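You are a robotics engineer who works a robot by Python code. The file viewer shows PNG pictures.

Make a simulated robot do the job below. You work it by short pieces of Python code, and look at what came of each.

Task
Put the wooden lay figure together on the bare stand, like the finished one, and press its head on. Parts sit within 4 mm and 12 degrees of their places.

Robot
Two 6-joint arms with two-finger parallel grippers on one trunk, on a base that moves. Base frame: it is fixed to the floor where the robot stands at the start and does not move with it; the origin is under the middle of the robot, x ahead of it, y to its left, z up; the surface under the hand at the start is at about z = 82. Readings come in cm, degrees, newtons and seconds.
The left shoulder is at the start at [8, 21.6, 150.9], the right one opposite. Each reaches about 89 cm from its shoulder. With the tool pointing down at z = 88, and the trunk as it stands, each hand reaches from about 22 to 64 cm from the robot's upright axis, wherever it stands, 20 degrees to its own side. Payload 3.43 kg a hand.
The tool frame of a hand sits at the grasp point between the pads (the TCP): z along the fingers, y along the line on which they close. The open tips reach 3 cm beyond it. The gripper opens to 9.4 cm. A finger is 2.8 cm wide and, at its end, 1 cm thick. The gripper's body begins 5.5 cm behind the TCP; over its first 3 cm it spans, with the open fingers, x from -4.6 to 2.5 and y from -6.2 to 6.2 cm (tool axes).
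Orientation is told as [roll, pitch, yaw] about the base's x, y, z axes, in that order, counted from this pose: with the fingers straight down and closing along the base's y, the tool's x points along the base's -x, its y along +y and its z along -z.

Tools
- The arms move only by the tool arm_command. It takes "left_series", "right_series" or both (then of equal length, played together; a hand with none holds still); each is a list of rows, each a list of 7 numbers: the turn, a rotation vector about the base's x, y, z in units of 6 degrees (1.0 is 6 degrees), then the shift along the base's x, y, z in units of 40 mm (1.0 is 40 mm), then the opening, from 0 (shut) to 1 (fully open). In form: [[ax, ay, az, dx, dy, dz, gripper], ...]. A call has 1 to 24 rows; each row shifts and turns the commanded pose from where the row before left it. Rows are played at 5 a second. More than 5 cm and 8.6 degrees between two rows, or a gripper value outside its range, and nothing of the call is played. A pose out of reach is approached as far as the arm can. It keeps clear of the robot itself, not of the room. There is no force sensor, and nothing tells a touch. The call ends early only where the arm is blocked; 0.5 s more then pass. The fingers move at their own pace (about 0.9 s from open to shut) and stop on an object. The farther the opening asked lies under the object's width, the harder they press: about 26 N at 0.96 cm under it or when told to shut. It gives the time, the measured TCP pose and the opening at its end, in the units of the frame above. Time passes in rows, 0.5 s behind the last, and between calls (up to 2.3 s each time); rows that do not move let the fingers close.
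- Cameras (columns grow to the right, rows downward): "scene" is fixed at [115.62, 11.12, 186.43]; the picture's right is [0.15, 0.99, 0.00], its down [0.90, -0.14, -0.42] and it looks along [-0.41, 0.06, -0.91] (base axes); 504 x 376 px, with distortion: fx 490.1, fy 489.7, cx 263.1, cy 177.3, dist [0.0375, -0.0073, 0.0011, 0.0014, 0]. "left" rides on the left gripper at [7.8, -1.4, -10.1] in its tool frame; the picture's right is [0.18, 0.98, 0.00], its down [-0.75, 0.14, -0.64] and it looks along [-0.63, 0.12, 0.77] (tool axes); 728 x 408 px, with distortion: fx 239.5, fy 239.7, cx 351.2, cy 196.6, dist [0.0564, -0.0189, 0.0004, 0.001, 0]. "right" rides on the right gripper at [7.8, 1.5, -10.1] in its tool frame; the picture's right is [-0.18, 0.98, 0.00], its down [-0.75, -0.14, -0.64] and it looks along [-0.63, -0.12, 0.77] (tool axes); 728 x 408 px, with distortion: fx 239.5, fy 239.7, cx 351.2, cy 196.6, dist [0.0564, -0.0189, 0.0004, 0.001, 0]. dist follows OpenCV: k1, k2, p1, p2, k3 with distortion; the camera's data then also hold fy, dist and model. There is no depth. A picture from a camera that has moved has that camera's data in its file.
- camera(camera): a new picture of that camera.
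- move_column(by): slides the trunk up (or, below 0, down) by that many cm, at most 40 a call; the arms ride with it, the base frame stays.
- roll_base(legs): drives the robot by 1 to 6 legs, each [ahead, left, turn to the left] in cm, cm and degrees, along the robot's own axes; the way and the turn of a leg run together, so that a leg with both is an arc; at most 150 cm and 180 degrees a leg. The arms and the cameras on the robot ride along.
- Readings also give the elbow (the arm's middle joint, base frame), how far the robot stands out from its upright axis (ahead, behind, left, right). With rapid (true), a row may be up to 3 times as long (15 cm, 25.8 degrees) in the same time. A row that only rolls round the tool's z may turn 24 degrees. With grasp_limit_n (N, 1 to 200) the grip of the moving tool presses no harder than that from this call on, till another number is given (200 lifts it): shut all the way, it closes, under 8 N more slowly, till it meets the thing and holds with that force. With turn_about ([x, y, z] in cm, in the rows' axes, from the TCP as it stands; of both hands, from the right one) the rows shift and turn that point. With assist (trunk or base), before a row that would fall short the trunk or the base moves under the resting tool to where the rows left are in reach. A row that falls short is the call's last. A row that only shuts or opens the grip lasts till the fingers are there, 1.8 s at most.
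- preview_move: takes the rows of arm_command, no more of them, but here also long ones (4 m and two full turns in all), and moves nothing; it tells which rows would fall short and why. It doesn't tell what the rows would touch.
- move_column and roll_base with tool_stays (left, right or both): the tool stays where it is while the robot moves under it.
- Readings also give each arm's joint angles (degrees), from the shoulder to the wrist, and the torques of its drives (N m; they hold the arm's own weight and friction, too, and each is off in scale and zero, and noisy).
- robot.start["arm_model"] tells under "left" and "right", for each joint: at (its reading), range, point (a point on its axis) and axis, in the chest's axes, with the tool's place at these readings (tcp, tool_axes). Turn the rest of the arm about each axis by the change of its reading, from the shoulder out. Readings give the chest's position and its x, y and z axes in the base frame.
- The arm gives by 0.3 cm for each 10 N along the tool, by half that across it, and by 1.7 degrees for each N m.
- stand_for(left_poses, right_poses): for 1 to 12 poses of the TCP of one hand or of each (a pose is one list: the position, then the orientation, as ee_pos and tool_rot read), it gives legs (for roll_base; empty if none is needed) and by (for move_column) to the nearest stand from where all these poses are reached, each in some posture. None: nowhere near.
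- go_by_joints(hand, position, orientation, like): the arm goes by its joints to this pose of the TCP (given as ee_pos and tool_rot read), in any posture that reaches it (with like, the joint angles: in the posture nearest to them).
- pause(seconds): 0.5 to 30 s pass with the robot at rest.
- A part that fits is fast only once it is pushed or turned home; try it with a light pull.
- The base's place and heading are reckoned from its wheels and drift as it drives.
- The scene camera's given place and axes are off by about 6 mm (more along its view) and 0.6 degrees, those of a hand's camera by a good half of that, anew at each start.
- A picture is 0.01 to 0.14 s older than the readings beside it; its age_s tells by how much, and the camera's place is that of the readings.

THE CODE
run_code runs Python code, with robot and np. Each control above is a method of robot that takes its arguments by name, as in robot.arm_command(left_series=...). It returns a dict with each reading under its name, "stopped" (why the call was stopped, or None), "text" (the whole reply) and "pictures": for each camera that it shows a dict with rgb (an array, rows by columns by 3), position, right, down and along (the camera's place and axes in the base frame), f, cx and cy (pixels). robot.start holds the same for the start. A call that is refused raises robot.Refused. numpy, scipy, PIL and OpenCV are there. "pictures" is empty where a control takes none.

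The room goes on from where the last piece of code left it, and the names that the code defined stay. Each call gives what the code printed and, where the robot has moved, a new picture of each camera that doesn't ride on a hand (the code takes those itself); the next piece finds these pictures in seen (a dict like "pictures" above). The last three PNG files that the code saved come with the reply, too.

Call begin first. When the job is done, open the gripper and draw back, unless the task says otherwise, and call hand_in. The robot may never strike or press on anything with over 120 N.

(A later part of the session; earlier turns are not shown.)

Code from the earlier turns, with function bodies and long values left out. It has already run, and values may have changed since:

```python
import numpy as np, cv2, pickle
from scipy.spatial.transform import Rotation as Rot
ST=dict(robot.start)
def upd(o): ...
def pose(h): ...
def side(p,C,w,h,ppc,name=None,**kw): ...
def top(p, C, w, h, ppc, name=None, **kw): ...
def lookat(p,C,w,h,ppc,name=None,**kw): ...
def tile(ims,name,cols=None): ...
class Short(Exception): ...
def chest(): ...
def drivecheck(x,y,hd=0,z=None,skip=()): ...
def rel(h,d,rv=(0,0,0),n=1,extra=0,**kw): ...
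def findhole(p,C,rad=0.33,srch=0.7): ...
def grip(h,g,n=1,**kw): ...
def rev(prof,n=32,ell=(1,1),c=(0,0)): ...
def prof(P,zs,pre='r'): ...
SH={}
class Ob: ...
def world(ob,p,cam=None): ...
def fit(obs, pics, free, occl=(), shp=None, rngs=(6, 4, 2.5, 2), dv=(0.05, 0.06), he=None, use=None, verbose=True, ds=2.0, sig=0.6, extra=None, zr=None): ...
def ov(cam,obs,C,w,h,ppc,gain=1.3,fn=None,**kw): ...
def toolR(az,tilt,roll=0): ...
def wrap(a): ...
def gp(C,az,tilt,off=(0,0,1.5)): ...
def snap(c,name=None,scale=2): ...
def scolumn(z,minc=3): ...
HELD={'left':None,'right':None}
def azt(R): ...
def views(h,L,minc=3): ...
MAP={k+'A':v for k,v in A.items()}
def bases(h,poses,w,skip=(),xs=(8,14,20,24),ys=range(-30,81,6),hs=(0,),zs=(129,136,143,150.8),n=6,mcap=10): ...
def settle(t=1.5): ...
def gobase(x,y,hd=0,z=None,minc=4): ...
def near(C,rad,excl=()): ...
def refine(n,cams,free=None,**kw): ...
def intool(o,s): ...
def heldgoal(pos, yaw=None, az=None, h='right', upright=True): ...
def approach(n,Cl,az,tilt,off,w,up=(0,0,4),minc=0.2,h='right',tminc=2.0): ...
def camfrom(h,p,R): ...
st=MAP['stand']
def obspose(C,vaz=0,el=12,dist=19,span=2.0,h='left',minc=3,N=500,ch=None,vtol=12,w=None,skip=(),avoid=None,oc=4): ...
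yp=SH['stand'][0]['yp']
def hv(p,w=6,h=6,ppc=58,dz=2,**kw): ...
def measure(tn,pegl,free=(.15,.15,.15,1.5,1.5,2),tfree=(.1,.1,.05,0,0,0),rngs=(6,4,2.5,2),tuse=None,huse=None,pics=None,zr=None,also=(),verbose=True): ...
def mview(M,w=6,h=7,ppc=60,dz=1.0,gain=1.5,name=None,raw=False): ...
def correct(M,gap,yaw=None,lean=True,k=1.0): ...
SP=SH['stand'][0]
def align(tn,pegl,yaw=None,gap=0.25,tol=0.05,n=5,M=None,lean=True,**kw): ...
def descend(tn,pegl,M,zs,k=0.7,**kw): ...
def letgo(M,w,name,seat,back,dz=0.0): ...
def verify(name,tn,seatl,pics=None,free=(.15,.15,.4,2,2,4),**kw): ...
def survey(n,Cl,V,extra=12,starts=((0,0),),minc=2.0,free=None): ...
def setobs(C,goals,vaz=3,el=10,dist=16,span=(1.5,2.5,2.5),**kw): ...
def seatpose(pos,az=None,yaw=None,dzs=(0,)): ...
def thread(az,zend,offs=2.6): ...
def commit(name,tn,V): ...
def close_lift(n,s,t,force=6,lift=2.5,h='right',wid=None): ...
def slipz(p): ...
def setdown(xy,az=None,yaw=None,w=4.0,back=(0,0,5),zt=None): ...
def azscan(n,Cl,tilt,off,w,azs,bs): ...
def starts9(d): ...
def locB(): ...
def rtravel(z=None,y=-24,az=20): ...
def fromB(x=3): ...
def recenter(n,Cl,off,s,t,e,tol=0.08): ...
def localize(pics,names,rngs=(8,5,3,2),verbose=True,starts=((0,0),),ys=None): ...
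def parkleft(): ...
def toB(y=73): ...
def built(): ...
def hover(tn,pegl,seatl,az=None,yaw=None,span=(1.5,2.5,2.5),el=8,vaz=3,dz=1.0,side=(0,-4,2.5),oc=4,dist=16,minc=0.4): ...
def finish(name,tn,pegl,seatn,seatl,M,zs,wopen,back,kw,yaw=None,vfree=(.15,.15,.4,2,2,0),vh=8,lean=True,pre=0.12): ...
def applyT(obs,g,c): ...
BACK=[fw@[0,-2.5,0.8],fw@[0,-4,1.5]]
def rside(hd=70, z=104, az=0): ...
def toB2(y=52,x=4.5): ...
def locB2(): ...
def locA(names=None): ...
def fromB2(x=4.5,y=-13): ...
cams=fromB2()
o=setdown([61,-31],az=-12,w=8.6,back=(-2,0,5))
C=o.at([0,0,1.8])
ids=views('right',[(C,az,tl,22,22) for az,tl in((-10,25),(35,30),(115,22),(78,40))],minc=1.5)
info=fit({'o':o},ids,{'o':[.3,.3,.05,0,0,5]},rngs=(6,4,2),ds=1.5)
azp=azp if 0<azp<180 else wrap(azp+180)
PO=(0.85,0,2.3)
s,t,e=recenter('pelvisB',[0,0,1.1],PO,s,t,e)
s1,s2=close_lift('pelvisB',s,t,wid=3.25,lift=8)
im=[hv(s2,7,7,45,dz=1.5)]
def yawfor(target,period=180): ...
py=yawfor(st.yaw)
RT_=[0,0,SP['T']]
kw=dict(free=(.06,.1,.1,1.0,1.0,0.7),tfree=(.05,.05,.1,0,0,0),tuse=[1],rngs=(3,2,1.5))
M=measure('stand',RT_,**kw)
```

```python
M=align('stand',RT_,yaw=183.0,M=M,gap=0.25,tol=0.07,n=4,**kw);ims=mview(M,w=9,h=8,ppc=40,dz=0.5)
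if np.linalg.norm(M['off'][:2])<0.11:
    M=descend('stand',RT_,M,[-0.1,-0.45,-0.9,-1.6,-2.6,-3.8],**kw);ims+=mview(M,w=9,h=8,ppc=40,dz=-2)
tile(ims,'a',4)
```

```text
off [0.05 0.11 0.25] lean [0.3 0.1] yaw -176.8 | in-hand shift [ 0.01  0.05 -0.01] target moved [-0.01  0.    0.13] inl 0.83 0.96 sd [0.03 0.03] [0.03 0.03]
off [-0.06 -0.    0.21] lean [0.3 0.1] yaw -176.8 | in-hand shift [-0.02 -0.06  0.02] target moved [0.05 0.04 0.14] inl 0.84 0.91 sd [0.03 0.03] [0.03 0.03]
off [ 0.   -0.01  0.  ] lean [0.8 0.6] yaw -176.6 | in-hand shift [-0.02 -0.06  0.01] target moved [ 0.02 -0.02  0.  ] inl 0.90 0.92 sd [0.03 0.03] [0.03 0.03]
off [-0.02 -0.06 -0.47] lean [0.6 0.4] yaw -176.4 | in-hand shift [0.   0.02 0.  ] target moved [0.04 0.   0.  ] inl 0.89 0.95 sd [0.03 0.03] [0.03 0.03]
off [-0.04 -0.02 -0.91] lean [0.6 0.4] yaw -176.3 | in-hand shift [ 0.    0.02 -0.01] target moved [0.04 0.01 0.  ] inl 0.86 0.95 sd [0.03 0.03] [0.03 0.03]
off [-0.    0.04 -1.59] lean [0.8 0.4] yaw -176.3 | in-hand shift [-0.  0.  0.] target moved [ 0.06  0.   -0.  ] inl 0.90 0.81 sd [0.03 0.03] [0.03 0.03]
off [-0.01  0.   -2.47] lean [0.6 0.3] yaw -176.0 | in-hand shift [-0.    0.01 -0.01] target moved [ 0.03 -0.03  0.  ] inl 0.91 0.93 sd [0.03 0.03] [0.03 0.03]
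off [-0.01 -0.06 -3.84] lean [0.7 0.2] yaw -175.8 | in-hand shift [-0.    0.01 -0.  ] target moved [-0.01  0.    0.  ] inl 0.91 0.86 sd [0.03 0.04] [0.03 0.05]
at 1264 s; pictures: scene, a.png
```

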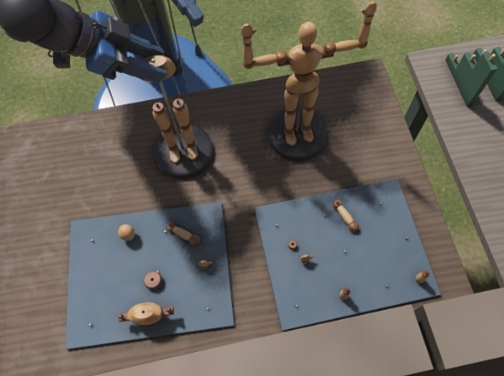

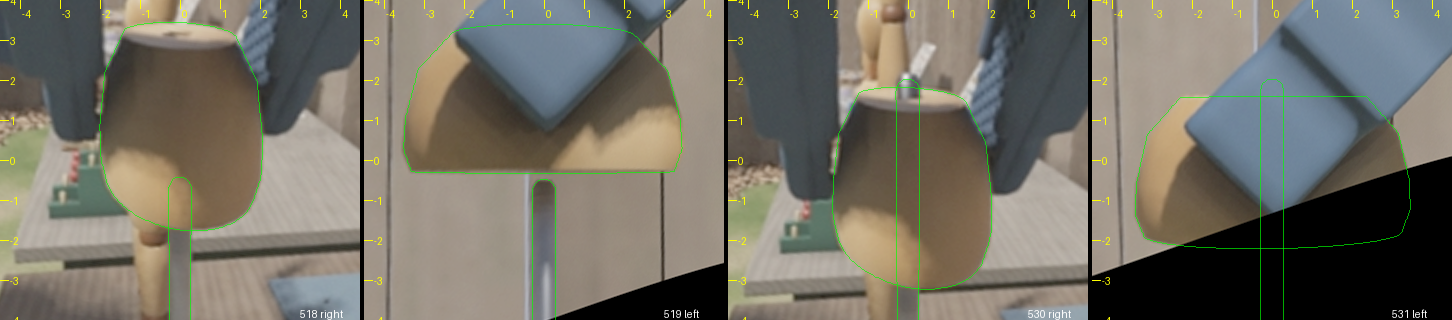

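```python
def ride(by,skip=('rod',),steps=1,minl=2.5):
    c_=chest()[0];r=drivecheck(c_[0],c_[1],ST['robot x, y, heading'][2],c_[2]+by,skip=skip);print(r)
    if r['left'][0]<minl: raise Short('left')
    for k in range(steps):
        p0=pose('right')[0];upd(robot.move_column(by=float(by/steps)));settle(0.7);print('moved',pose('right')[0]-p0,ST['right_gripper_width'])
TH=SH['thigh'][0];tip=MAP['thighR'].pos[2]+TH['T'];print(tip,M['w'].pos)
ride(tip+1.2-M['w'].pos[2],steps=3)
a=snap('right');b_=snap('left')
tile([ov(c_,[HELD['right'],st,MAP['thighL'],MAP['thighR']],st.at([0,0,20.5]),10,9,55) for c_ in(a,b_)],'a')
```

```text
103.84930665644555 [ 58.74  -2.53 113.31]
{'left': (7.66, 'fig', 'finger'), 'right': (1.18, 'thighR', 'held')}
moved [ 0.12  0.11 -2.78] 3.75
moved [ 0.03 -0.15 -2.68] 3.75
moved [-0.15  0.08 -2.72] 3.75
at 1269 s; pictures: scene, a.png
```

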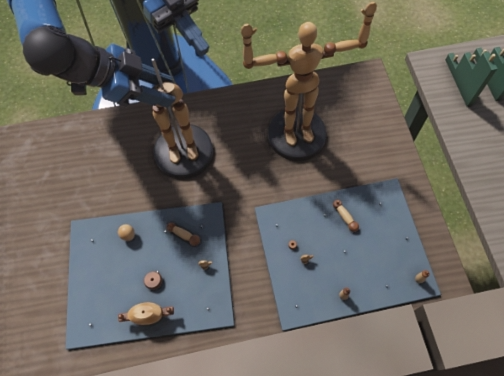

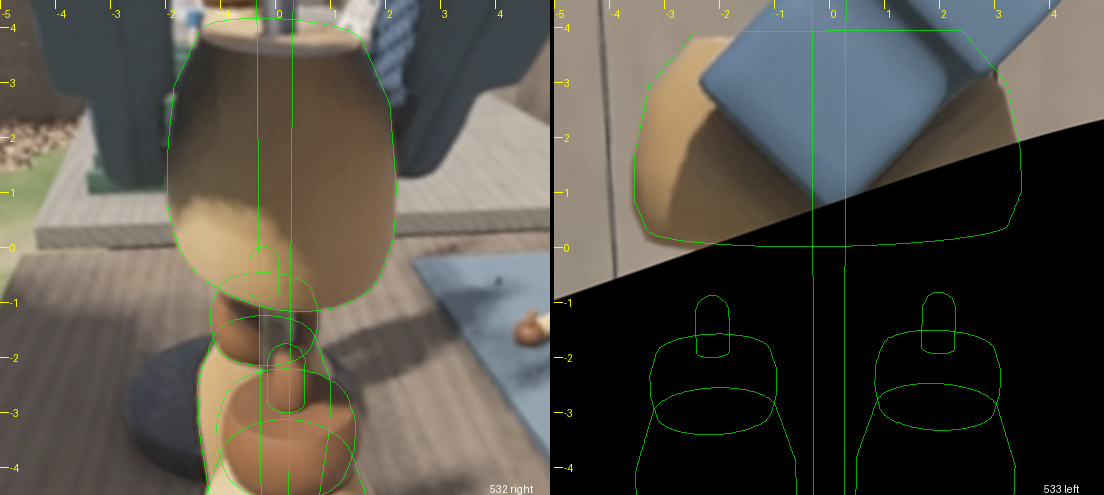

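```python
p0,R0=pose('right')
setobs(st.at([0,0,20]),[(p0,R0),(p0-[0,0,2.5],R0)],span=(2,4,3),el=0,dist=17)
def measure_hips(free=(.06,.06,.1,0.7,0.7,1.0)):
    pics=[snap('right'),snap('left')];H=HELD['right'];tt,R=world(H,pics[0]);w=Ob(H.shape,tt,R=R)
    obs={'h':w,'L':MAP['thighL'].copy(),'R':MAP['thighR'].copy(),'t':st.copy()}
    info=fit(obs,pics,{'h':list(free),'L':[.04,.04,.04,.5,.5,0],'R':[.04,.04,.04,.5,.5,0],'t':[.05,.05,0.01,0,0,0]},occl=[MAP[n] for n in('kneeL','kneeR')],rngs=(4,2.5,1.5),ds=1.5,verbose=False,use={'t':[1]},sig=0.8)
    Hn=intool(w,info['cams'][0]);Hn.name=H.name;sh_=info['cams'][0]['tR']@(Hn.pos-H.pos);HELD['right']=Hn
    pL,pR=obs['L'].at([0,0,TH['T']]),obs['R'].at([0,0,TH['T']]);sg=np.sign(w.R[1,1]);hL,hR=w.at([0,sg*yp,0]),w.at([0,-sg*yp,0])
    print('holeL-pegL',hL-pL,'holeR-pegR',hR-pR,'centre-rod',(w.pos-obs['t'].pos)[:2],'yaw %.1f'%w.yaw,'pegs yaw %.1f'%np.degrees(np.arctan2(-(pL-pR)[0],(pL-pR)[1])),'lean',w.lean,'shift',sh_,{k:round(v,2) for k,v in info['inl'].items()})
    return dict(w=w,obs=obs,cams=info['cams'],pk=(pL+pR)/2,off=w.pos-(pL+pR)/2,info=info,pegyaw=np.degrees(np.arctan2(-(pL-pR)[0],(pL-pR)[1])))
M=measure_hips();mview(M,w=9,h=8,ppc=60,dz=0.5,name='a')
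```

```text
observer (-3, -3, 17.0, 10) (5.53, 'other', 'body')
holeL-pegL [-0.08 -0.01  1.26] holeR-pegR [ 0.06 -0.06  1.28] centre-rod [-0.04 -0.03] yaw -176.0 pegs yaw 2.1 lean [0.4  0.38] shift [ 0.01 -0.03  0.01] {'h': 0.89, 'L': 0.81, 'R': 0.84, 't': 0.96}
at 1271 s; pictures: scene, a.png
```

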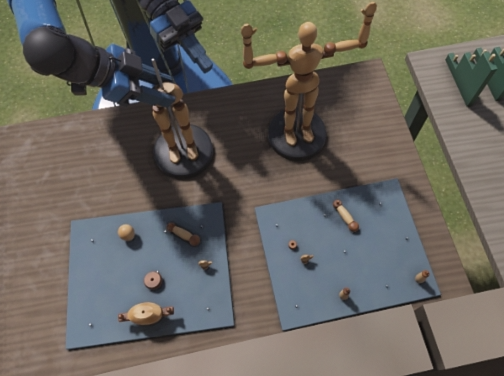

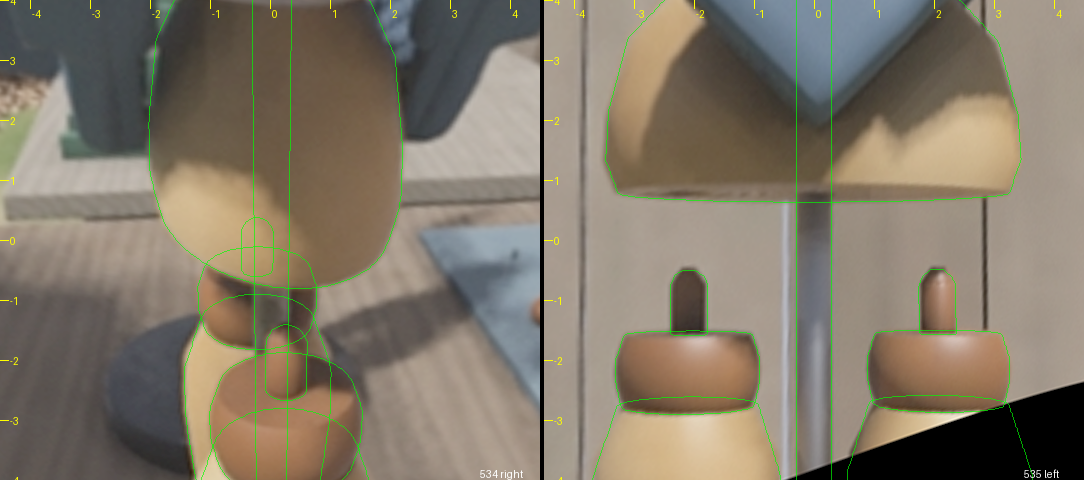

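```python
import inspect
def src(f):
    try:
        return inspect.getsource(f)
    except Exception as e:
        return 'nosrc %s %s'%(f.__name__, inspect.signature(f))
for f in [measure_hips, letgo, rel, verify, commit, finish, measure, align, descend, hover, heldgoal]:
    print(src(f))
print(pose('right'))
print(list(MAP.keys()))
print(BACK)
print(SH['pelvis'][0]); print(SH['waist'][0]); print(SH['chest'][0]); print(SH['neck'][0]); print(SH['head'][0]); print(SH['uarm'][0]); print(SH['farm'][0]); print(SH['hand'][0])
```

```text
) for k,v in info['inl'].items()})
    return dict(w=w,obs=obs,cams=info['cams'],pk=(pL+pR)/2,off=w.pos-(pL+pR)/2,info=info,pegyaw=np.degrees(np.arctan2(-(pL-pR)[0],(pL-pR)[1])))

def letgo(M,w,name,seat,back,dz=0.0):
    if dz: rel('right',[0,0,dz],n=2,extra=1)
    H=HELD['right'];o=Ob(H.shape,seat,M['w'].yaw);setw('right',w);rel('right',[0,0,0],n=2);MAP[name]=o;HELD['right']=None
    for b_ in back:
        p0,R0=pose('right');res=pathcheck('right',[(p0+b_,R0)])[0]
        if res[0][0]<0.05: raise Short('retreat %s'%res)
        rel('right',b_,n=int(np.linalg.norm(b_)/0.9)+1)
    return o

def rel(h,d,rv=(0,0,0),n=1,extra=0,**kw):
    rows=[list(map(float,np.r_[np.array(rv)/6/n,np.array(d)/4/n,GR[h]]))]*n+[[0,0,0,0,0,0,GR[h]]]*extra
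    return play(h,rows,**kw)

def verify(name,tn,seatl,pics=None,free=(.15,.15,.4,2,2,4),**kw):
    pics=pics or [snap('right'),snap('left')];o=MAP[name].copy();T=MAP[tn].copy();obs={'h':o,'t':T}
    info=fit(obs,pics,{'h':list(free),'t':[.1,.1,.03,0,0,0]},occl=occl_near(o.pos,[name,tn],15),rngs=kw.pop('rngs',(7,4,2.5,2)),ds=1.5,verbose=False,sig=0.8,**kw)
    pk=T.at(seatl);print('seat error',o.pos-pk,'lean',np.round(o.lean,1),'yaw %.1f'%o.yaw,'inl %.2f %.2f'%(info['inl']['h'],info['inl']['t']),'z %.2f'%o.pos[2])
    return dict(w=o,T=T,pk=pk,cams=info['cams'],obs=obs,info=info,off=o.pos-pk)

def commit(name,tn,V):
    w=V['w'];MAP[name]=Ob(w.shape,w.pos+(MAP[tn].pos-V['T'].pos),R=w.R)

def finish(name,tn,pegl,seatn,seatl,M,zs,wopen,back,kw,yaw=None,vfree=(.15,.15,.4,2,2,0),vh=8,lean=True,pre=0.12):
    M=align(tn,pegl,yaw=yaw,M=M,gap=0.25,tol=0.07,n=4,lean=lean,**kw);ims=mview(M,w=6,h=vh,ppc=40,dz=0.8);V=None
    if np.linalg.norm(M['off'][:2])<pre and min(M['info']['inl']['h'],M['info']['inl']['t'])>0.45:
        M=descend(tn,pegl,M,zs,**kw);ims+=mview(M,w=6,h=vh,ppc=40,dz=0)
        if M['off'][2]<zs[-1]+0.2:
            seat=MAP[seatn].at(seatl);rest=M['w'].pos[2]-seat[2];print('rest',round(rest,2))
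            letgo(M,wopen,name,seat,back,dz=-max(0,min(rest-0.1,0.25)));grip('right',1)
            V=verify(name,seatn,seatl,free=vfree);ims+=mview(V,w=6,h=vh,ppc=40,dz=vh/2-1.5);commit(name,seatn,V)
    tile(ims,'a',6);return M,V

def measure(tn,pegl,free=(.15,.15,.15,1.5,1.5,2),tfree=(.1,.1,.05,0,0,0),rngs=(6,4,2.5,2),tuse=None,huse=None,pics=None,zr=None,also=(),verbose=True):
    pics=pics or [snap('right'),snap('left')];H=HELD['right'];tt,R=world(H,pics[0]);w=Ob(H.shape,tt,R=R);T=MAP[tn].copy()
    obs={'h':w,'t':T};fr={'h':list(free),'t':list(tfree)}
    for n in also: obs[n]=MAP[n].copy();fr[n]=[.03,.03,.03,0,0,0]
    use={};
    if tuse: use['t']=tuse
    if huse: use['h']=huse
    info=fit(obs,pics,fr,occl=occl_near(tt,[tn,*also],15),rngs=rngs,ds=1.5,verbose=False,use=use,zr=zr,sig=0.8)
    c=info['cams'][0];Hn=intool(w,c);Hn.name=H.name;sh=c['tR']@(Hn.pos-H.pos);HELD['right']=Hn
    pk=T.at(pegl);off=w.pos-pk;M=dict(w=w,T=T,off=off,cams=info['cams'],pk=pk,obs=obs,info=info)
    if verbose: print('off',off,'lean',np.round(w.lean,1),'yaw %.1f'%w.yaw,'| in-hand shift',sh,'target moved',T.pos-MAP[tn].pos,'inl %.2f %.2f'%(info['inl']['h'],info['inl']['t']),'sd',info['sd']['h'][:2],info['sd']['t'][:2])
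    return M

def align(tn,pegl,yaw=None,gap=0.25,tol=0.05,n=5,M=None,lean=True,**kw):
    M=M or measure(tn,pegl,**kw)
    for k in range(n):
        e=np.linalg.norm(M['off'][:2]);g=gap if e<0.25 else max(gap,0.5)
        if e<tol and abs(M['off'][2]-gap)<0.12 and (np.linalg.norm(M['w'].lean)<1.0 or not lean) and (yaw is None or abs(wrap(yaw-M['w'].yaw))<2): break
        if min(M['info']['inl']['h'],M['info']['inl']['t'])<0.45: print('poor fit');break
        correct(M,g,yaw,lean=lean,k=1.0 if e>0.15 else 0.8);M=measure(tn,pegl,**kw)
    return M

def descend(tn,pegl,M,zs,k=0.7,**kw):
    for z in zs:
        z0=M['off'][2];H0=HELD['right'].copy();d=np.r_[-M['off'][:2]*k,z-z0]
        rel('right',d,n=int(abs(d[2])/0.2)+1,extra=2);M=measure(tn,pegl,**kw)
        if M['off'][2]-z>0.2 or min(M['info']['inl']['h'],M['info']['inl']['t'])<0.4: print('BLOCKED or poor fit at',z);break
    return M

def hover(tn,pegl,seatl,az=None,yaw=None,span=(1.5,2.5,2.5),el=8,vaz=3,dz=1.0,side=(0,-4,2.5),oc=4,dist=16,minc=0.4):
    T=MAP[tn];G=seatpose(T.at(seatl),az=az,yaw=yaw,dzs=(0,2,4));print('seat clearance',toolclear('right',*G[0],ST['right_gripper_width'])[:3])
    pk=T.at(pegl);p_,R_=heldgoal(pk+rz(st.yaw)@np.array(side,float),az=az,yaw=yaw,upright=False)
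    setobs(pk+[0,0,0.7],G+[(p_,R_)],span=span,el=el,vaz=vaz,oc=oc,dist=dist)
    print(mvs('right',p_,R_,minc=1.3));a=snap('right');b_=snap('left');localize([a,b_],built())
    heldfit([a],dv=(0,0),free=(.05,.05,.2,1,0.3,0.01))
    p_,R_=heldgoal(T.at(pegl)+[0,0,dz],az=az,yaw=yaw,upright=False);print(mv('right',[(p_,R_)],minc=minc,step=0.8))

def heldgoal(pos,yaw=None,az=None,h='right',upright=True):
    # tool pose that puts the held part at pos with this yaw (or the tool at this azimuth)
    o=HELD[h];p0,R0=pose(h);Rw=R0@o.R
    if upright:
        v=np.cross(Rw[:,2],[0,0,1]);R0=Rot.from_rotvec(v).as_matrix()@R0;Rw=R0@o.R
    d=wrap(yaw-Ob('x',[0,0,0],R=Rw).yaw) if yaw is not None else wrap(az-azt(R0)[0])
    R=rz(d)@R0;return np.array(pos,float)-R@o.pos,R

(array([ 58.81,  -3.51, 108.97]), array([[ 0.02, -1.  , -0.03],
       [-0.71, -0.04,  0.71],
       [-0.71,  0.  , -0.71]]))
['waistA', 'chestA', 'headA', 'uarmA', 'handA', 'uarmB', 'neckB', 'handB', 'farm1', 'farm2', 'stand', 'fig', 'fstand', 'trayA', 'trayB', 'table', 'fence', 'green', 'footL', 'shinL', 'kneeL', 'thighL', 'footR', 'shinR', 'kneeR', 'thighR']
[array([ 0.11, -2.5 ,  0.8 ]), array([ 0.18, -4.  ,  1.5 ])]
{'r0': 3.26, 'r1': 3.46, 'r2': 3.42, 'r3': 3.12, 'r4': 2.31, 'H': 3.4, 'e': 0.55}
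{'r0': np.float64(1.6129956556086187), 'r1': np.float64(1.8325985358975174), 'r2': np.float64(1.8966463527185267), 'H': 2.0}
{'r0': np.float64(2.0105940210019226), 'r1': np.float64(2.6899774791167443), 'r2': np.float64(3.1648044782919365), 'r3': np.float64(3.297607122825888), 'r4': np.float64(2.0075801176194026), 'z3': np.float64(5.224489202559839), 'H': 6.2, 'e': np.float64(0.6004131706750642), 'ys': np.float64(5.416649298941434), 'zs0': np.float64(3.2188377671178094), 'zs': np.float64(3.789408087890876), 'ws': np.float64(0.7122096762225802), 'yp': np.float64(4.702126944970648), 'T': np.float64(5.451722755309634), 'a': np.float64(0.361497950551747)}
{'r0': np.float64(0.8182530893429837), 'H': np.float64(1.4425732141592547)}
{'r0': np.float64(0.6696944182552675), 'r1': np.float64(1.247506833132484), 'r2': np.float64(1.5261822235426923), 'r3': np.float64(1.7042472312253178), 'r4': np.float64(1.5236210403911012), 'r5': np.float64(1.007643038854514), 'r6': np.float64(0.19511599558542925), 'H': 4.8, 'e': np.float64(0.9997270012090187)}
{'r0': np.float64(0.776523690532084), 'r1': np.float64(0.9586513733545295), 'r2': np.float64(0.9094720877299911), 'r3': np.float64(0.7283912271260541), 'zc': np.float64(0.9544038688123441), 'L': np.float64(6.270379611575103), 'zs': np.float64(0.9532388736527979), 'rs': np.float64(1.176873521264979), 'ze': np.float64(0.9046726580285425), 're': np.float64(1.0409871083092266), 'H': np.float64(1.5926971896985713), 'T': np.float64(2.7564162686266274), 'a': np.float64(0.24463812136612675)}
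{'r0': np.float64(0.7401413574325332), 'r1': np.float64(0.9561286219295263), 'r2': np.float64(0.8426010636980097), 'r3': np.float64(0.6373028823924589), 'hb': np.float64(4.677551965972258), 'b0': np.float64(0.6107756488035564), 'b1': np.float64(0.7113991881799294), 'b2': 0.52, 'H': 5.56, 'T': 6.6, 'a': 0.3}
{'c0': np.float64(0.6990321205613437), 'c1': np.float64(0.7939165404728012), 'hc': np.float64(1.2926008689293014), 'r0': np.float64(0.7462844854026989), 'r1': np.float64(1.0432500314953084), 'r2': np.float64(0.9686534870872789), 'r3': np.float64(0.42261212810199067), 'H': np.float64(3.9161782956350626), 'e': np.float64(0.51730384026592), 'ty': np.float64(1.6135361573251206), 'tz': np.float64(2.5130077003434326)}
at 1271 s; pictures: none, as the robot has not moved
```

```python
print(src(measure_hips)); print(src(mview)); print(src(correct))
M=measure_hips()
ims=mview(M,w=10,h=8,ppc=50,dz=0.0)
tile(ims,'a',2)
```

```text
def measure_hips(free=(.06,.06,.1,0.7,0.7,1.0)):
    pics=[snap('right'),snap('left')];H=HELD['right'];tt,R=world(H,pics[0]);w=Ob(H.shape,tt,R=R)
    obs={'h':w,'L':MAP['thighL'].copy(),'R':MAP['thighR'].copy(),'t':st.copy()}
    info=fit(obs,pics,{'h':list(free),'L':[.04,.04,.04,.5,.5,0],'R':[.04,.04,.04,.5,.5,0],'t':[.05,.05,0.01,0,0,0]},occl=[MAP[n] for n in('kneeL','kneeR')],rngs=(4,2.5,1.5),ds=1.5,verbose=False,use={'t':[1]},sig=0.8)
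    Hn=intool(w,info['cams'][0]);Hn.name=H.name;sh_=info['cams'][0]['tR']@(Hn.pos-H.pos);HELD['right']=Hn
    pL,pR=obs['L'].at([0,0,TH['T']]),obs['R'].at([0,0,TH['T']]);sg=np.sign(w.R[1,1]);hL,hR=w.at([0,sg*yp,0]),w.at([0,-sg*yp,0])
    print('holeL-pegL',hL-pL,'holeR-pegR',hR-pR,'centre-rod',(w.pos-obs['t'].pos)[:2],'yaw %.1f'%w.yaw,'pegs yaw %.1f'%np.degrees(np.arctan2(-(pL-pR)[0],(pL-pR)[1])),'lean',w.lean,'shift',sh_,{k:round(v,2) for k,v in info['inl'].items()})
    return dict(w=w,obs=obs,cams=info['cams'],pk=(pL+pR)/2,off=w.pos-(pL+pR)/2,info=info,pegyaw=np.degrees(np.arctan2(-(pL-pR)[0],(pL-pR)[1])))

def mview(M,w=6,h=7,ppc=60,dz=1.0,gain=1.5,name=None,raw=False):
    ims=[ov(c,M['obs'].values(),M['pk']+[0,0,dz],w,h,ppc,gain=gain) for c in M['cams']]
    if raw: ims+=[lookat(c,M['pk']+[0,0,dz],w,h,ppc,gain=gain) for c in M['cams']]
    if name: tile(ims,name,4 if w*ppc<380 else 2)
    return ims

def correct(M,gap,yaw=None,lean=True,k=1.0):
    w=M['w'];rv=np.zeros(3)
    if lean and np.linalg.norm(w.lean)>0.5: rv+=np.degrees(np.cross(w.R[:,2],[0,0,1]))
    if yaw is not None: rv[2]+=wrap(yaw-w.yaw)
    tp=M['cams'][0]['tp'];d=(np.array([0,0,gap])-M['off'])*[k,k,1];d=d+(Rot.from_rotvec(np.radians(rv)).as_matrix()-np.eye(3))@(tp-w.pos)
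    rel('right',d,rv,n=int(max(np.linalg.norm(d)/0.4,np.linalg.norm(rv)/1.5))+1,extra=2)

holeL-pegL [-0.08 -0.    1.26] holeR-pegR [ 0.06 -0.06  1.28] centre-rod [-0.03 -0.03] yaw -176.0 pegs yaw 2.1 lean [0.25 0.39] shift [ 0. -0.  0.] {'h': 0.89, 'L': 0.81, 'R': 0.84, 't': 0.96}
at 1271 s; pictures: a.png
```

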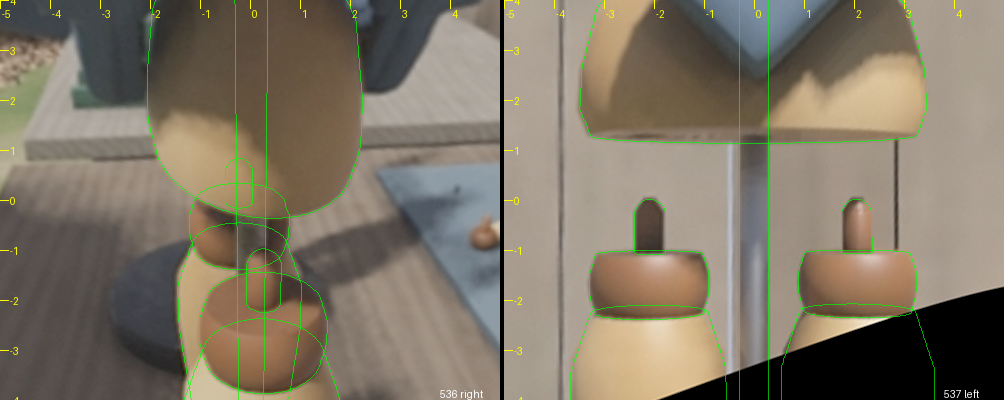

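```python
def hipstep(M,z,k=0.7,ky=0.7):
    w=M['w'];dy=wrap((M['pegyaw']-w.yaw+90)%180-90)*ky
    rv=np.array([0,0,dy]);tp=M['cams'][0]['tp']
    d=np.r_[-M['off'][:2]*k,z-M['off'][2]]+(Rot.from_rotvec(np.radians(rv)).as_matrix()-np.eye(3))@(tp-w.pos)
    rel('right',d,rv,n=int(abs(d[2])/0.25)+1,extra=2)
    return measure_hips()
M=hipstep(M,0.6,ky=0.85)
M=hipstep(M,0.2)
ims=mview(M,w=10,h=8,ppc=50,dz=0.0)
tile(ims,'a',2)
```

```text
holeL-pegL [-0.02  0.05  0.57] holeR-pegR [-0.02 -0.01  0.59] centre-rod [-0.04  0.02] yaw -178.1 pegs yaw 2.0 lean [0.27 0.24] shift [ 0.01  0.04 -0.02] {'h': 0.92, 'L': 0.87, 'R': 0.88, 't': 0.91}
holeL-pegL [0.07 0.07 0.14] holeR-pegR [0.05 0.   0.14] centre-rod [0.03 0.04] yaw -178.4 pegs yaw 2.0 lean [ 0.44 -0.02] shift [0.01 0.01 0.  ] {'h': 0.88, 'L': 0.88, 'R': 0.85, 't': 0.91}
at 1273 s; pictures: scene, a.png
```

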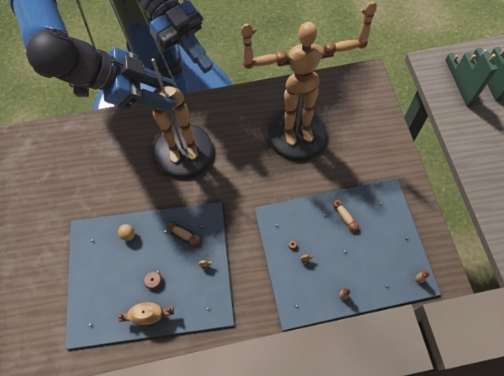

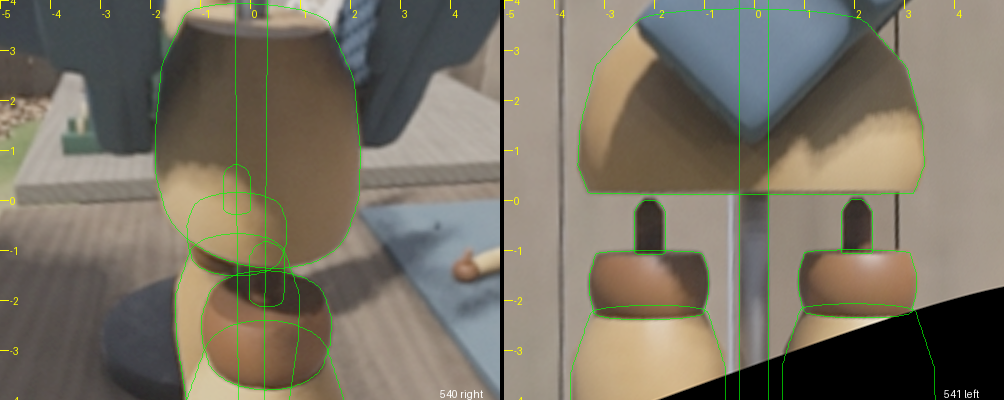

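```python
for z in (-0.15,-0.5,-0.85):
    M=hipstep(M,z)
    if M['off'][2]-z>0.2: print('blocked');break
ims=mview(M,w=10,h=8,ppc=50,dz=0.0)
tile(ims,'a',2)
```

```text
holeL-pegL [ 0.05  0.05 -0.11] holeR-pegR [ 0.03 -0.01 -0.09] centre-rod [0.02 0.02] yaw -178.2 pegs yaw 2.0 lean [-0.01  0.38] shift [ 0.   -0.02 -0.  ] {'h': 0.88, 'L': 0.86, 'R': 0.85, 't': 0.92}
holeL-pegL [ 0.03  0.04 -0.47] holeR-pegR [ 0.06 -0.02 -0.46] centre-rod [0.02 0.01] yaw -177.7 pegs yaw 1.9 lean [0.94 0.33] shift [-0.02 -0.01  0.01] {'h': 0.93, 'L': 0.86, 'R': 0.85, 't': 0.94}
holeL-pegL [-0.04  0.01 -0.84] holeR-pegR [-0.02 -0.05 -0.82] centre-rod [-0.07 -0.02] yaw -177.8 pegs yaw 2.0 lean [1.38 0.39] shift [-0.01  0.01 -0.01] {'h': 0.92, 'L': 0.84, 'R': 0.8, 't': 0.93}
at 1275 s; pictures: scene, a.png
```

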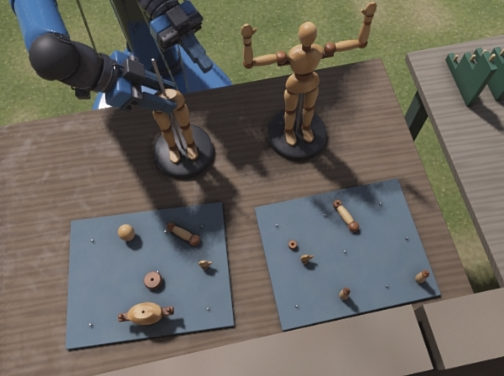

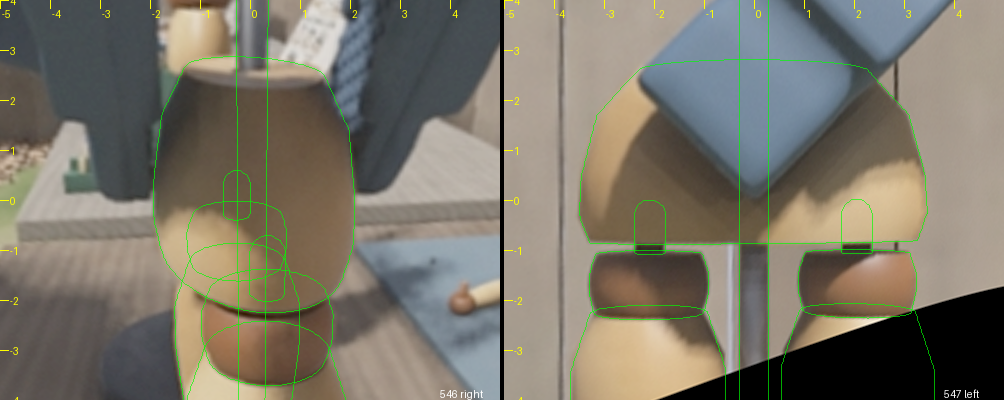

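```python
seat=np.r_[st.at(RT_)[:2],(MAP['thighL'].at([0,0,TH['H']])[2]+MAP['thighR'].at([0,0,TH['H']])[2])/2]
print(seat,M['w'].pos)
o=letgo(M,5.4,'pelvis',seat,BACK,dz=-0.13)
grip('right',1)
pics=[snap('right'),snap('left')]
o=MAP['pelvis'].copy()
obs={'h':o,'L':MAP['thighL'].copy(),'R':MAP['thighR'].copy(),'t':st.copy()}
info=fit(obs,pics,{'h':[.1,.1,.3,1.5,1.5,2],'L':[.04,.04,.04,.5,.5,0],'R':[.04,.04,.04,.5,.5,0],'t':[.05,.05,0.01,0,0,0]},occl=[MAP[n] for n in('kneeL','kneeR')],rngs=(5,3,1.5),ds=1.5,verbose=False,use={'t':[1]},sig=0.8)
print(o.pos,o.yaw,o.lean,obs['L'].at([0,0,TH['H']]),obs['R'].at([0,0,TH['H']]),obs['t'].pos,info['inl'])
V=dict(w=o,obs=obs,cams=info['cams'],pk=seat)
tile(mview(V,w=10,h=8,ppc=50,dz=1.0,raw=True),'a',2)
```

```text
[ 58.76  -2.46 102.78] [ 58.7   -2.48 102.98]
[ 58.77  -2.49 102.76] -177.12791508620427 [0.56 0.04] [ 58.69  -0.35 102.75] [ 58.84  -4.51 102.75] [58.78 -2.43 84.24] {'h': 0.9394736842105263, 'L': 0.8015267175572519, 'R': 0.8018018018018018, 't': 0.8404669260700389}
at 1282 s; pictures: scene, a.png
```

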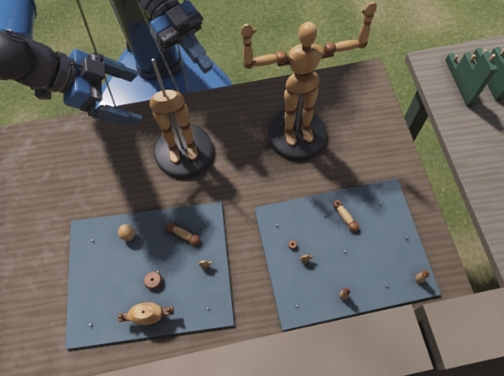

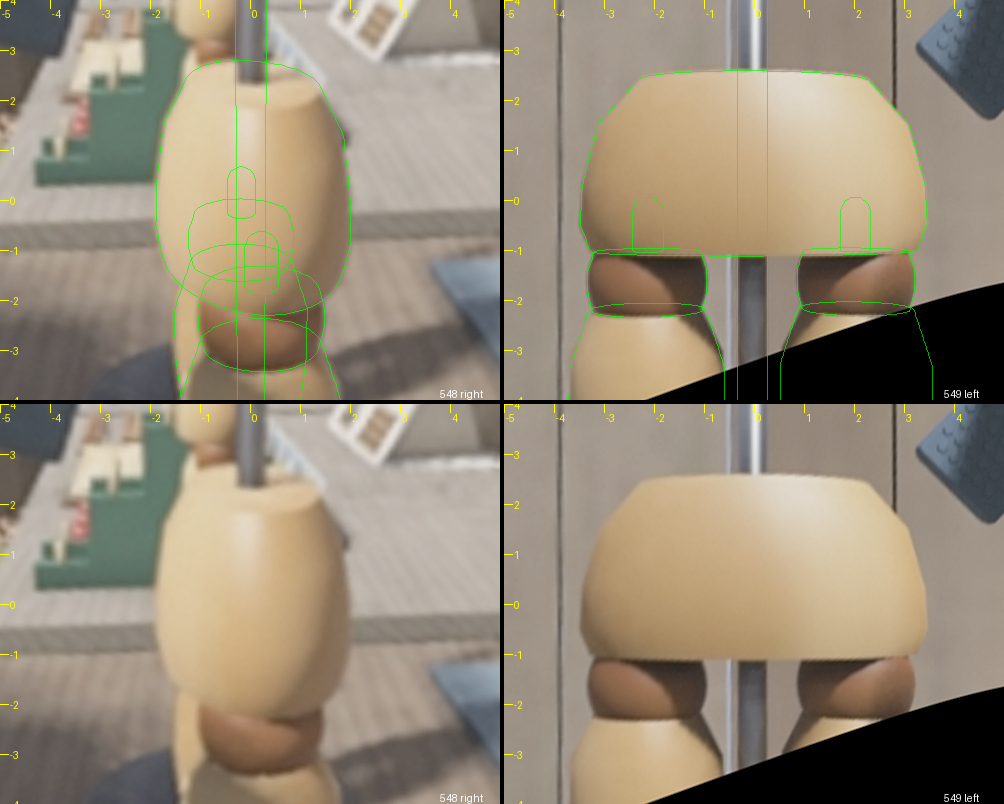

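```python
MAP['pelvis']=Ob('pelvis',seat,o.yaw)
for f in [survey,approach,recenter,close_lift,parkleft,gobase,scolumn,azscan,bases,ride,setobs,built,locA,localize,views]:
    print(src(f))
for n in MAP: print(n,MAP[n].shape,MAP[n].pos,round(MAP[n].yaw,1))
print(ST['base'] if 'base' in ST else list(ST.keys()))
```

```text
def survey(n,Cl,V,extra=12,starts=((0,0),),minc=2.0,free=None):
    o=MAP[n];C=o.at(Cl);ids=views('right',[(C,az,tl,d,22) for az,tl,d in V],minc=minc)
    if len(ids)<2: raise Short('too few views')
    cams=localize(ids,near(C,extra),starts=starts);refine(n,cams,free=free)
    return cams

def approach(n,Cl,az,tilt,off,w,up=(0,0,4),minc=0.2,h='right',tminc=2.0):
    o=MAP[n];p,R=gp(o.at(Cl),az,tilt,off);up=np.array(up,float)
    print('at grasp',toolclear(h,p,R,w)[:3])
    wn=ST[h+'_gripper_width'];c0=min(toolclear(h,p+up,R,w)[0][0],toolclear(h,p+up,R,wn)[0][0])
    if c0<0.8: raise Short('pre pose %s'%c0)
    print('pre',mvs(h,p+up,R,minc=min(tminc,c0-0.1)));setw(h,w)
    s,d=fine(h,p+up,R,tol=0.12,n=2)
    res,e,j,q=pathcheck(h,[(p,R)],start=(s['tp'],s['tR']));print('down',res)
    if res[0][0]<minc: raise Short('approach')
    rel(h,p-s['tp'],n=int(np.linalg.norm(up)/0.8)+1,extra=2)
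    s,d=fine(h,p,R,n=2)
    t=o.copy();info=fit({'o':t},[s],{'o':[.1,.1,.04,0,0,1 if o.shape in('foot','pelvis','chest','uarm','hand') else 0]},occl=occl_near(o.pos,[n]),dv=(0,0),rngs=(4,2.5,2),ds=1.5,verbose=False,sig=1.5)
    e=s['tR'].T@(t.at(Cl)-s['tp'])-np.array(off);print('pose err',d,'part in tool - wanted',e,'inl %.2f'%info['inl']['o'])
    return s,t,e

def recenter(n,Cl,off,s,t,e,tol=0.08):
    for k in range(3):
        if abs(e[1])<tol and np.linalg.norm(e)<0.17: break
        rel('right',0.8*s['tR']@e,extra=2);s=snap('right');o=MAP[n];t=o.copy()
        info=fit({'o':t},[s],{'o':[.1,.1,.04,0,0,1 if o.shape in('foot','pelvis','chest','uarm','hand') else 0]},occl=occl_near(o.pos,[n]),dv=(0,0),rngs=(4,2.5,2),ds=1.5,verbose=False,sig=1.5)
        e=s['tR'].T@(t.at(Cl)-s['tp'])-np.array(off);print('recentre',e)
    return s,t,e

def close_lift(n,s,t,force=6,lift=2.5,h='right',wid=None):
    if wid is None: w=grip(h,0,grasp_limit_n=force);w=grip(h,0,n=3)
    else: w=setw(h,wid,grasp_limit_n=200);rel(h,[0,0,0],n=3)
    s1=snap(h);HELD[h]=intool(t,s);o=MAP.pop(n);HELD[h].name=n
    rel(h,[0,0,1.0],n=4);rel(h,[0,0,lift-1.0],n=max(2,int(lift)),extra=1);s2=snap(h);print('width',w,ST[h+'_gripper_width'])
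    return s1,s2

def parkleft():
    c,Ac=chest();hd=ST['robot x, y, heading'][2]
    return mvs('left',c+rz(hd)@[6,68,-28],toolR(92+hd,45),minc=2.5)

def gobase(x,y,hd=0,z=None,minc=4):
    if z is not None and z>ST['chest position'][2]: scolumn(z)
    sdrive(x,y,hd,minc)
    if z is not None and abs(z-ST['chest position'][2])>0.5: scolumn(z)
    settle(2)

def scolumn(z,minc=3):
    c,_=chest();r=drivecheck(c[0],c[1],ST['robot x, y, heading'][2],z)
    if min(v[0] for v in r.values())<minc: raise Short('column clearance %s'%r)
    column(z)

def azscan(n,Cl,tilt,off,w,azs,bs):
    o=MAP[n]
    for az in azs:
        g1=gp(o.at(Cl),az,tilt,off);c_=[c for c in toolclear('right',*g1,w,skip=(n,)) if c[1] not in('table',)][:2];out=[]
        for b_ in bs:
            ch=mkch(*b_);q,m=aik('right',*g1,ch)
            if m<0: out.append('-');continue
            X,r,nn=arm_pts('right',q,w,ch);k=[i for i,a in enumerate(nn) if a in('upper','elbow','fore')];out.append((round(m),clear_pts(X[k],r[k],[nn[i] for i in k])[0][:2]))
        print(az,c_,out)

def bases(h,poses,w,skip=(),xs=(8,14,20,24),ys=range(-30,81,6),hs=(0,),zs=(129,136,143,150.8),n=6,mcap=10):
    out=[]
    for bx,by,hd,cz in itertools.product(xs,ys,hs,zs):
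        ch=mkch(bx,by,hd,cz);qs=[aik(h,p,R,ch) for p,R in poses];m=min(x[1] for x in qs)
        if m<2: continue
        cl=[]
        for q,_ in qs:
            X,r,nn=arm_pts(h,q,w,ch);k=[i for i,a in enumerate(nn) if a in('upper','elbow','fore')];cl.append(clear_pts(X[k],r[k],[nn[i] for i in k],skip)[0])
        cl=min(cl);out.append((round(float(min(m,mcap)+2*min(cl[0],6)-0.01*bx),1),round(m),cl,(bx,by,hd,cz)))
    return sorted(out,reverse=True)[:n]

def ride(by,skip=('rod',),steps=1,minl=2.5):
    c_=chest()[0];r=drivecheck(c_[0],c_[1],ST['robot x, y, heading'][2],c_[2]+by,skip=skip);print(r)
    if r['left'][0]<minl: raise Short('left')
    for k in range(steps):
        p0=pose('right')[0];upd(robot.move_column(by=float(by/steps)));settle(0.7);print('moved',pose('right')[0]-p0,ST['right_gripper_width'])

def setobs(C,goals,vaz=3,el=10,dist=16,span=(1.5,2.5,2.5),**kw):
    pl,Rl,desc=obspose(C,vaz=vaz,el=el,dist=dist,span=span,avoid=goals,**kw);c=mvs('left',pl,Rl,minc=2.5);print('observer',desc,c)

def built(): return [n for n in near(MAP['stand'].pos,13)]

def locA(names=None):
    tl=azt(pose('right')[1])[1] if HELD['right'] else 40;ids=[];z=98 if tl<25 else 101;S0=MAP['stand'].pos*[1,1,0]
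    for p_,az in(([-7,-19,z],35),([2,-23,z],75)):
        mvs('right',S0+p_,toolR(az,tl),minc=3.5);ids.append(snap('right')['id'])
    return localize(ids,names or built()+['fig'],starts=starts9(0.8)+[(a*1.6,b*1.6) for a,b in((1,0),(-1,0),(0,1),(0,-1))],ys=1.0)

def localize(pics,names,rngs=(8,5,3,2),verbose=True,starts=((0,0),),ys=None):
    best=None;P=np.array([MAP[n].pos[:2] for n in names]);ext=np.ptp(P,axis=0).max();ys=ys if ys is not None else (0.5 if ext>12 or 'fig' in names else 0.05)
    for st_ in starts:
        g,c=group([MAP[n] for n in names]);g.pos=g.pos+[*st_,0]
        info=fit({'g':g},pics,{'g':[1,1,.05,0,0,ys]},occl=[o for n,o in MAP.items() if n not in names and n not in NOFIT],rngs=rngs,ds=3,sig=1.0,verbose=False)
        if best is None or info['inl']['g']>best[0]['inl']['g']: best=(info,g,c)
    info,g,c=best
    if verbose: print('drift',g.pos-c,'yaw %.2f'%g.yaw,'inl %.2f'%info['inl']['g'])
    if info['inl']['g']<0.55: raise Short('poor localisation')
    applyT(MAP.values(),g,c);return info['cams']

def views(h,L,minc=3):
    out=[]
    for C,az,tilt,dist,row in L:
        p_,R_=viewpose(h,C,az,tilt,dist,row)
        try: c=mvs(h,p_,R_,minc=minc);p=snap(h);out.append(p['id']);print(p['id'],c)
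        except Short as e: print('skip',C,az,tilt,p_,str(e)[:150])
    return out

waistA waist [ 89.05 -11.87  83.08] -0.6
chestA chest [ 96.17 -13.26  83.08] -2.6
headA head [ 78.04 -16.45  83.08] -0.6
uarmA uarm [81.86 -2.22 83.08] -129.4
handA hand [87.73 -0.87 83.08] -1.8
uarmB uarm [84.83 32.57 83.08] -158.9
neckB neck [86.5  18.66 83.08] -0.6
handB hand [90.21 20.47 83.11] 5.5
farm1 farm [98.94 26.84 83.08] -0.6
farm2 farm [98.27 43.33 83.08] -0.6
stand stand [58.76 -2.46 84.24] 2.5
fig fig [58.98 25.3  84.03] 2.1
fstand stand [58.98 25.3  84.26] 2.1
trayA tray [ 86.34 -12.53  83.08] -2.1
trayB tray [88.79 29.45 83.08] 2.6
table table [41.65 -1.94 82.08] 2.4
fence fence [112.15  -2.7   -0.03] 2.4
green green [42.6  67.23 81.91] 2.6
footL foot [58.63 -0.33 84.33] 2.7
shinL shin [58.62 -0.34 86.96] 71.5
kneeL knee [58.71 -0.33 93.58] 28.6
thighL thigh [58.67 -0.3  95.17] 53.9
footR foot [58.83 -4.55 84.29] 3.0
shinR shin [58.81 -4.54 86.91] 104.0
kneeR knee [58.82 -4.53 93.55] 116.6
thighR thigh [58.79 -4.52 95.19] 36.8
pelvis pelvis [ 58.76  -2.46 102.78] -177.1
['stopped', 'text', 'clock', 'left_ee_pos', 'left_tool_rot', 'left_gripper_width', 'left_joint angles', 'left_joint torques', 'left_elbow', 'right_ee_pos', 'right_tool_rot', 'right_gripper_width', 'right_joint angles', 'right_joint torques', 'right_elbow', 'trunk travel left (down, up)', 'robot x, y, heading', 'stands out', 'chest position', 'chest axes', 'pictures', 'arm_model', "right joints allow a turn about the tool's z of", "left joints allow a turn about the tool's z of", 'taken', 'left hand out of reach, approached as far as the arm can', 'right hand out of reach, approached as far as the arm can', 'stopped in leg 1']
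at 1282 s; pictures: none, as the robot has not moved
```

```python
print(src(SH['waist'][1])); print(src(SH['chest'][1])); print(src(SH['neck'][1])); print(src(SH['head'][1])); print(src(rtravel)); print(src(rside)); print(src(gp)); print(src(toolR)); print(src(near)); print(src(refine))
print(parkleft())
azscan('waistA',[0,0,1.1],45,(0.88,0,2.45),5.6,(0,20,40,60,90),[(18,-13,0,137),(23,-13,0,137),(23,-8,0,134),(23,-18,0,134)])
azscan('chestA',[0,0,3.6],45,(0,0,1.7),6.0,(87,),[(18,-13,0,137),(23,-13,0,137),(23,-8,0,134),(23,-18,0,134),(24,-24,0,130)])
```

```text
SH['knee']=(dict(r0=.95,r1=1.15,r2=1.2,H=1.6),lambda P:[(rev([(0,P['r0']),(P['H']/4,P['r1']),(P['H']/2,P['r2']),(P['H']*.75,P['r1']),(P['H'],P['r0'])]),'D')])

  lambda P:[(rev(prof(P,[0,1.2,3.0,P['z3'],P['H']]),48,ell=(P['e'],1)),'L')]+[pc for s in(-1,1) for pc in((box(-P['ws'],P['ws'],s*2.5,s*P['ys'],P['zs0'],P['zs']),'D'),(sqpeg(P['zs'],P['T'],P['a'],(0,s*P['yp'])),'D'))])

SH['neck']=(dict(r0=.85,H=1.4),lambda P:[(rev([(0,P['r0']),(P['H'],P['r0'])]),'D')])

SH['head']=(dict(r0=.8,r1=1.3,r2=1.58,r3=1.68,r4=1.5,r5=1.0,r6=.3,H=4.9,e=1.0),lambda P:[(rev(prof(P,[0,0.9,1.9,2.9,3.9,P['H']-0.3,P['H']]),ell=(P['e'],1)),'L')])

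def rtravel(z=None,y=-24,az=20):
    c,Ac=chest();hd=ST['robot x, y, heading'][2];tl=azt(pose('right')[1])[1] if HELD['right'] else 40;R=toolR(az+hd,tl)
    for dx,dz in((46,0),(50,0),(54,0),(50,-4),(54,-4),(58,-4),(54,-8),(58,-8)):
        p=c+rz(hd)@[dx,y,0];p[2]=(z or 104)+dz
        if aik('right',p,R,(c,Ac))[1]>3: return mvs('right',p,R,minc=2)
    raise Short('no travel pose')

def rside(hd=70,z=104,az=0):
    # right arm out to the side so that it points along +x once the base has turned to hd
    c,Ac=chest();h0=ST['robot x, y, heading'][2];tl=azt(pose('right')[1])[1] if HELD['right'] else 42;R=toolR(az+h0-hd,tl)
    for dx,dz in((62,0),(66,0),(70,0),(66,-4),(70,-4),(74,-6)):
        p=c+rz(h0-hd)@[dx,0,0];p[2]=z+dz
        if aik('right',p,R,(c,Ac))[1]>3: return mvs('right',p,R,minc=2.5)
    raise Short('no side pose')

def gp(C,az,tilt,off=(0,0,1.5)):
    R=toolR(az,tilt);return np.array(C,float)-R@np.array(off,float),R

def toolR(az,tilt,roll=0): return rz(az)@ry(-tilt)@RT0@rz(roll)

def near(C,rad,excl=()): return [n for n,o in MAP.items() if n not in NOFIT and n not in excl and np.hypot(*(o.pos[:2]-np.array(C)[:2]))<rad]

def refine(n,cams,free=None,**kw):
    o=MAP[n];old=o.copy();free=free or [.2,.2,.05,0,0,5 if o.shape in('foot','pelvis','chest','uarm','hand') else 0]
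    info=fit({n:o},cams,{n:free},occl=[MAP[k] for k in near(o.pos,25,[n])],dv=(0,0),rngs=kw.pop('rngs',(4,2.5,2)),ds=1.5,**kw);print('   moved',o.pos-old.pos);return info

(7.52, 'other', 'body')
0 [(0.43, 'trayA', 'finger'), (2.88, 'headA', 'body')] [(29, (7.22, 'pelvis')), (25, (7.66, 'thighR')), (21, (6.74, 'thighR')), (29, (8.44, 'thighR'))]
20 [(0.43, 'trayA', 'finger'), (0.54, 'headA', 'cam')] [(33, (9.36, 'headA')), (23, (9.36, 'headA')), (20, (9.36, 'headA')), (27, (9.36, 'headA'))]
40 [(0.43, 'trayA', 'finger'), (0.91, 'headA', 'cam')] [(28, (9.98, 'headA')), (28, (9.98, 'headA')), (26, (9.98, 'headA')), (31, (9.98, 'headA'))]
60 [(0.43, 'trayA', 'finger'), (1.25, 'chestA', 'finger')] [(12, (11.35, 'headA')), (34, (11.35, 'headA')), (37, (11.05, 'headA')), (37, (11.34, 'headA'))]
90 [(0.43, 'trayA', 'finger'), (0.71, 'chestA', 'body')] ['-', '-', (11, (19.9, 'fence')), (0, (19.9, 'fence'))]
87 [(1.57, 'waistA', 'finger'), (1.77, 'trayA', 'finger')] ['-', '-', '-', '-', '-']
at 1289 s; pictures: scene
```

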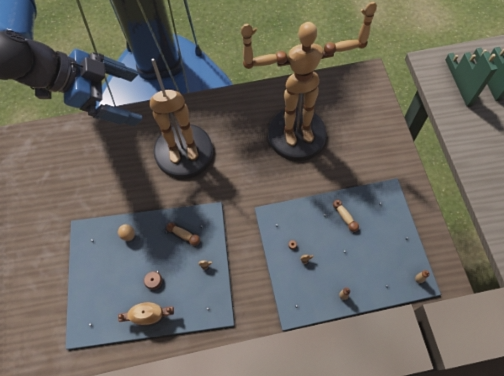

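```python
print(rtravel(z=106))
gobase(22,-13,0,137)
cams=survey('waistA',[0,0,1.0],[(55,35,17),(10,35,17)],extra=14,starts=starts9(0.7))
o=MAP['waistA']
tile([ov(c,[MAP[n] for n in near(o.pos,14)],o.pos+[0,0,1],10,8,50) for c in cams]+[top(c,o.pos+[0,0,0.5],10,8,50) if False else lookat(c,o.pos+[0,0,1],10,8,50) for c in cams],'a',2)
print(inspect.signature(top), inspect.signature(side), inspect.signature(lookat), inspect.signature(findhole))
```

```text
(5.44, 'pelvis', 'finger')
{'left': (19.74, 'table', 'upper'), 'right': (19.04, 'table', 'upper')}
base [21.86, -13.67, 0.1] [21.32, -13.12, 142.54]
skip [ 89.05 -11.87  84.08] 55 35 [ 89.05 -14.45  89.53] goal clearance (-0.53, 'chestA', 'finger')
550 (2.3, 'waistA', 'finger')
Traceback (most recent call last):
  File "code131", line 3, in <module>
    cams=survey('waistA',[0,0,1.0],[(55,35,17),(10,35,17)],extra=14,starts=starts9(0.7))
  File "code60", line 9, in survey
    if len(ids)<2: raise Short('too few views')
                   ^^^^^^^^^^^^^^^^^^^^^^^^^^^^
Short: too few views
at 1302 s; pictures: scene
```

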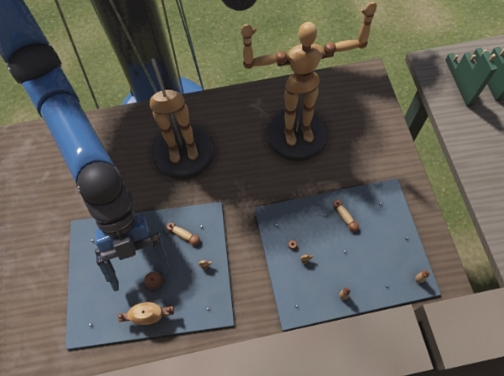

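```python
cams=survey('waistA',[0,0,1.0],[(0,35,20),(55,35,21)],extra=14,starts=starts9(0.7))
o=MAP['waistA']
tile([ov(c,[MAP[n] for n in near(o.pos,14)],o.pos+[0,0,1],10,8,50) for c in cams]+[lookat(c,o.pos+[0,0,1],10,8,50) for c in cams],'a',2)
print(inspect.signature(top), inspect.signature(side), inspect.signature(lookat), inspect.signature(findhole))
```

```text
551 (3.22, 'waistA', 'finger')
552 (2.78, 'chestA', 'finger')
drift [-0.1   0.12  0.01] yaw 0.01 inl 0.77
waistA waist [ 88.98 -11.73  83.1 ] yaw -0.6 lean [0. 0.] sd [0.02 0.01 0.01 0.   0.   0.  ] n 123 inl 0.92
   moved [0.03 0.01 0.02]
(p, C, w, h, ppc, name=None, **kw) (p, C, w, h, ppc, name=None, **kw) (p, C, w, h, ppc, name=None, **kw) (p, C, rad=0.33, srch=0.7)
at 1305 s; pictures: scene, a.png
```

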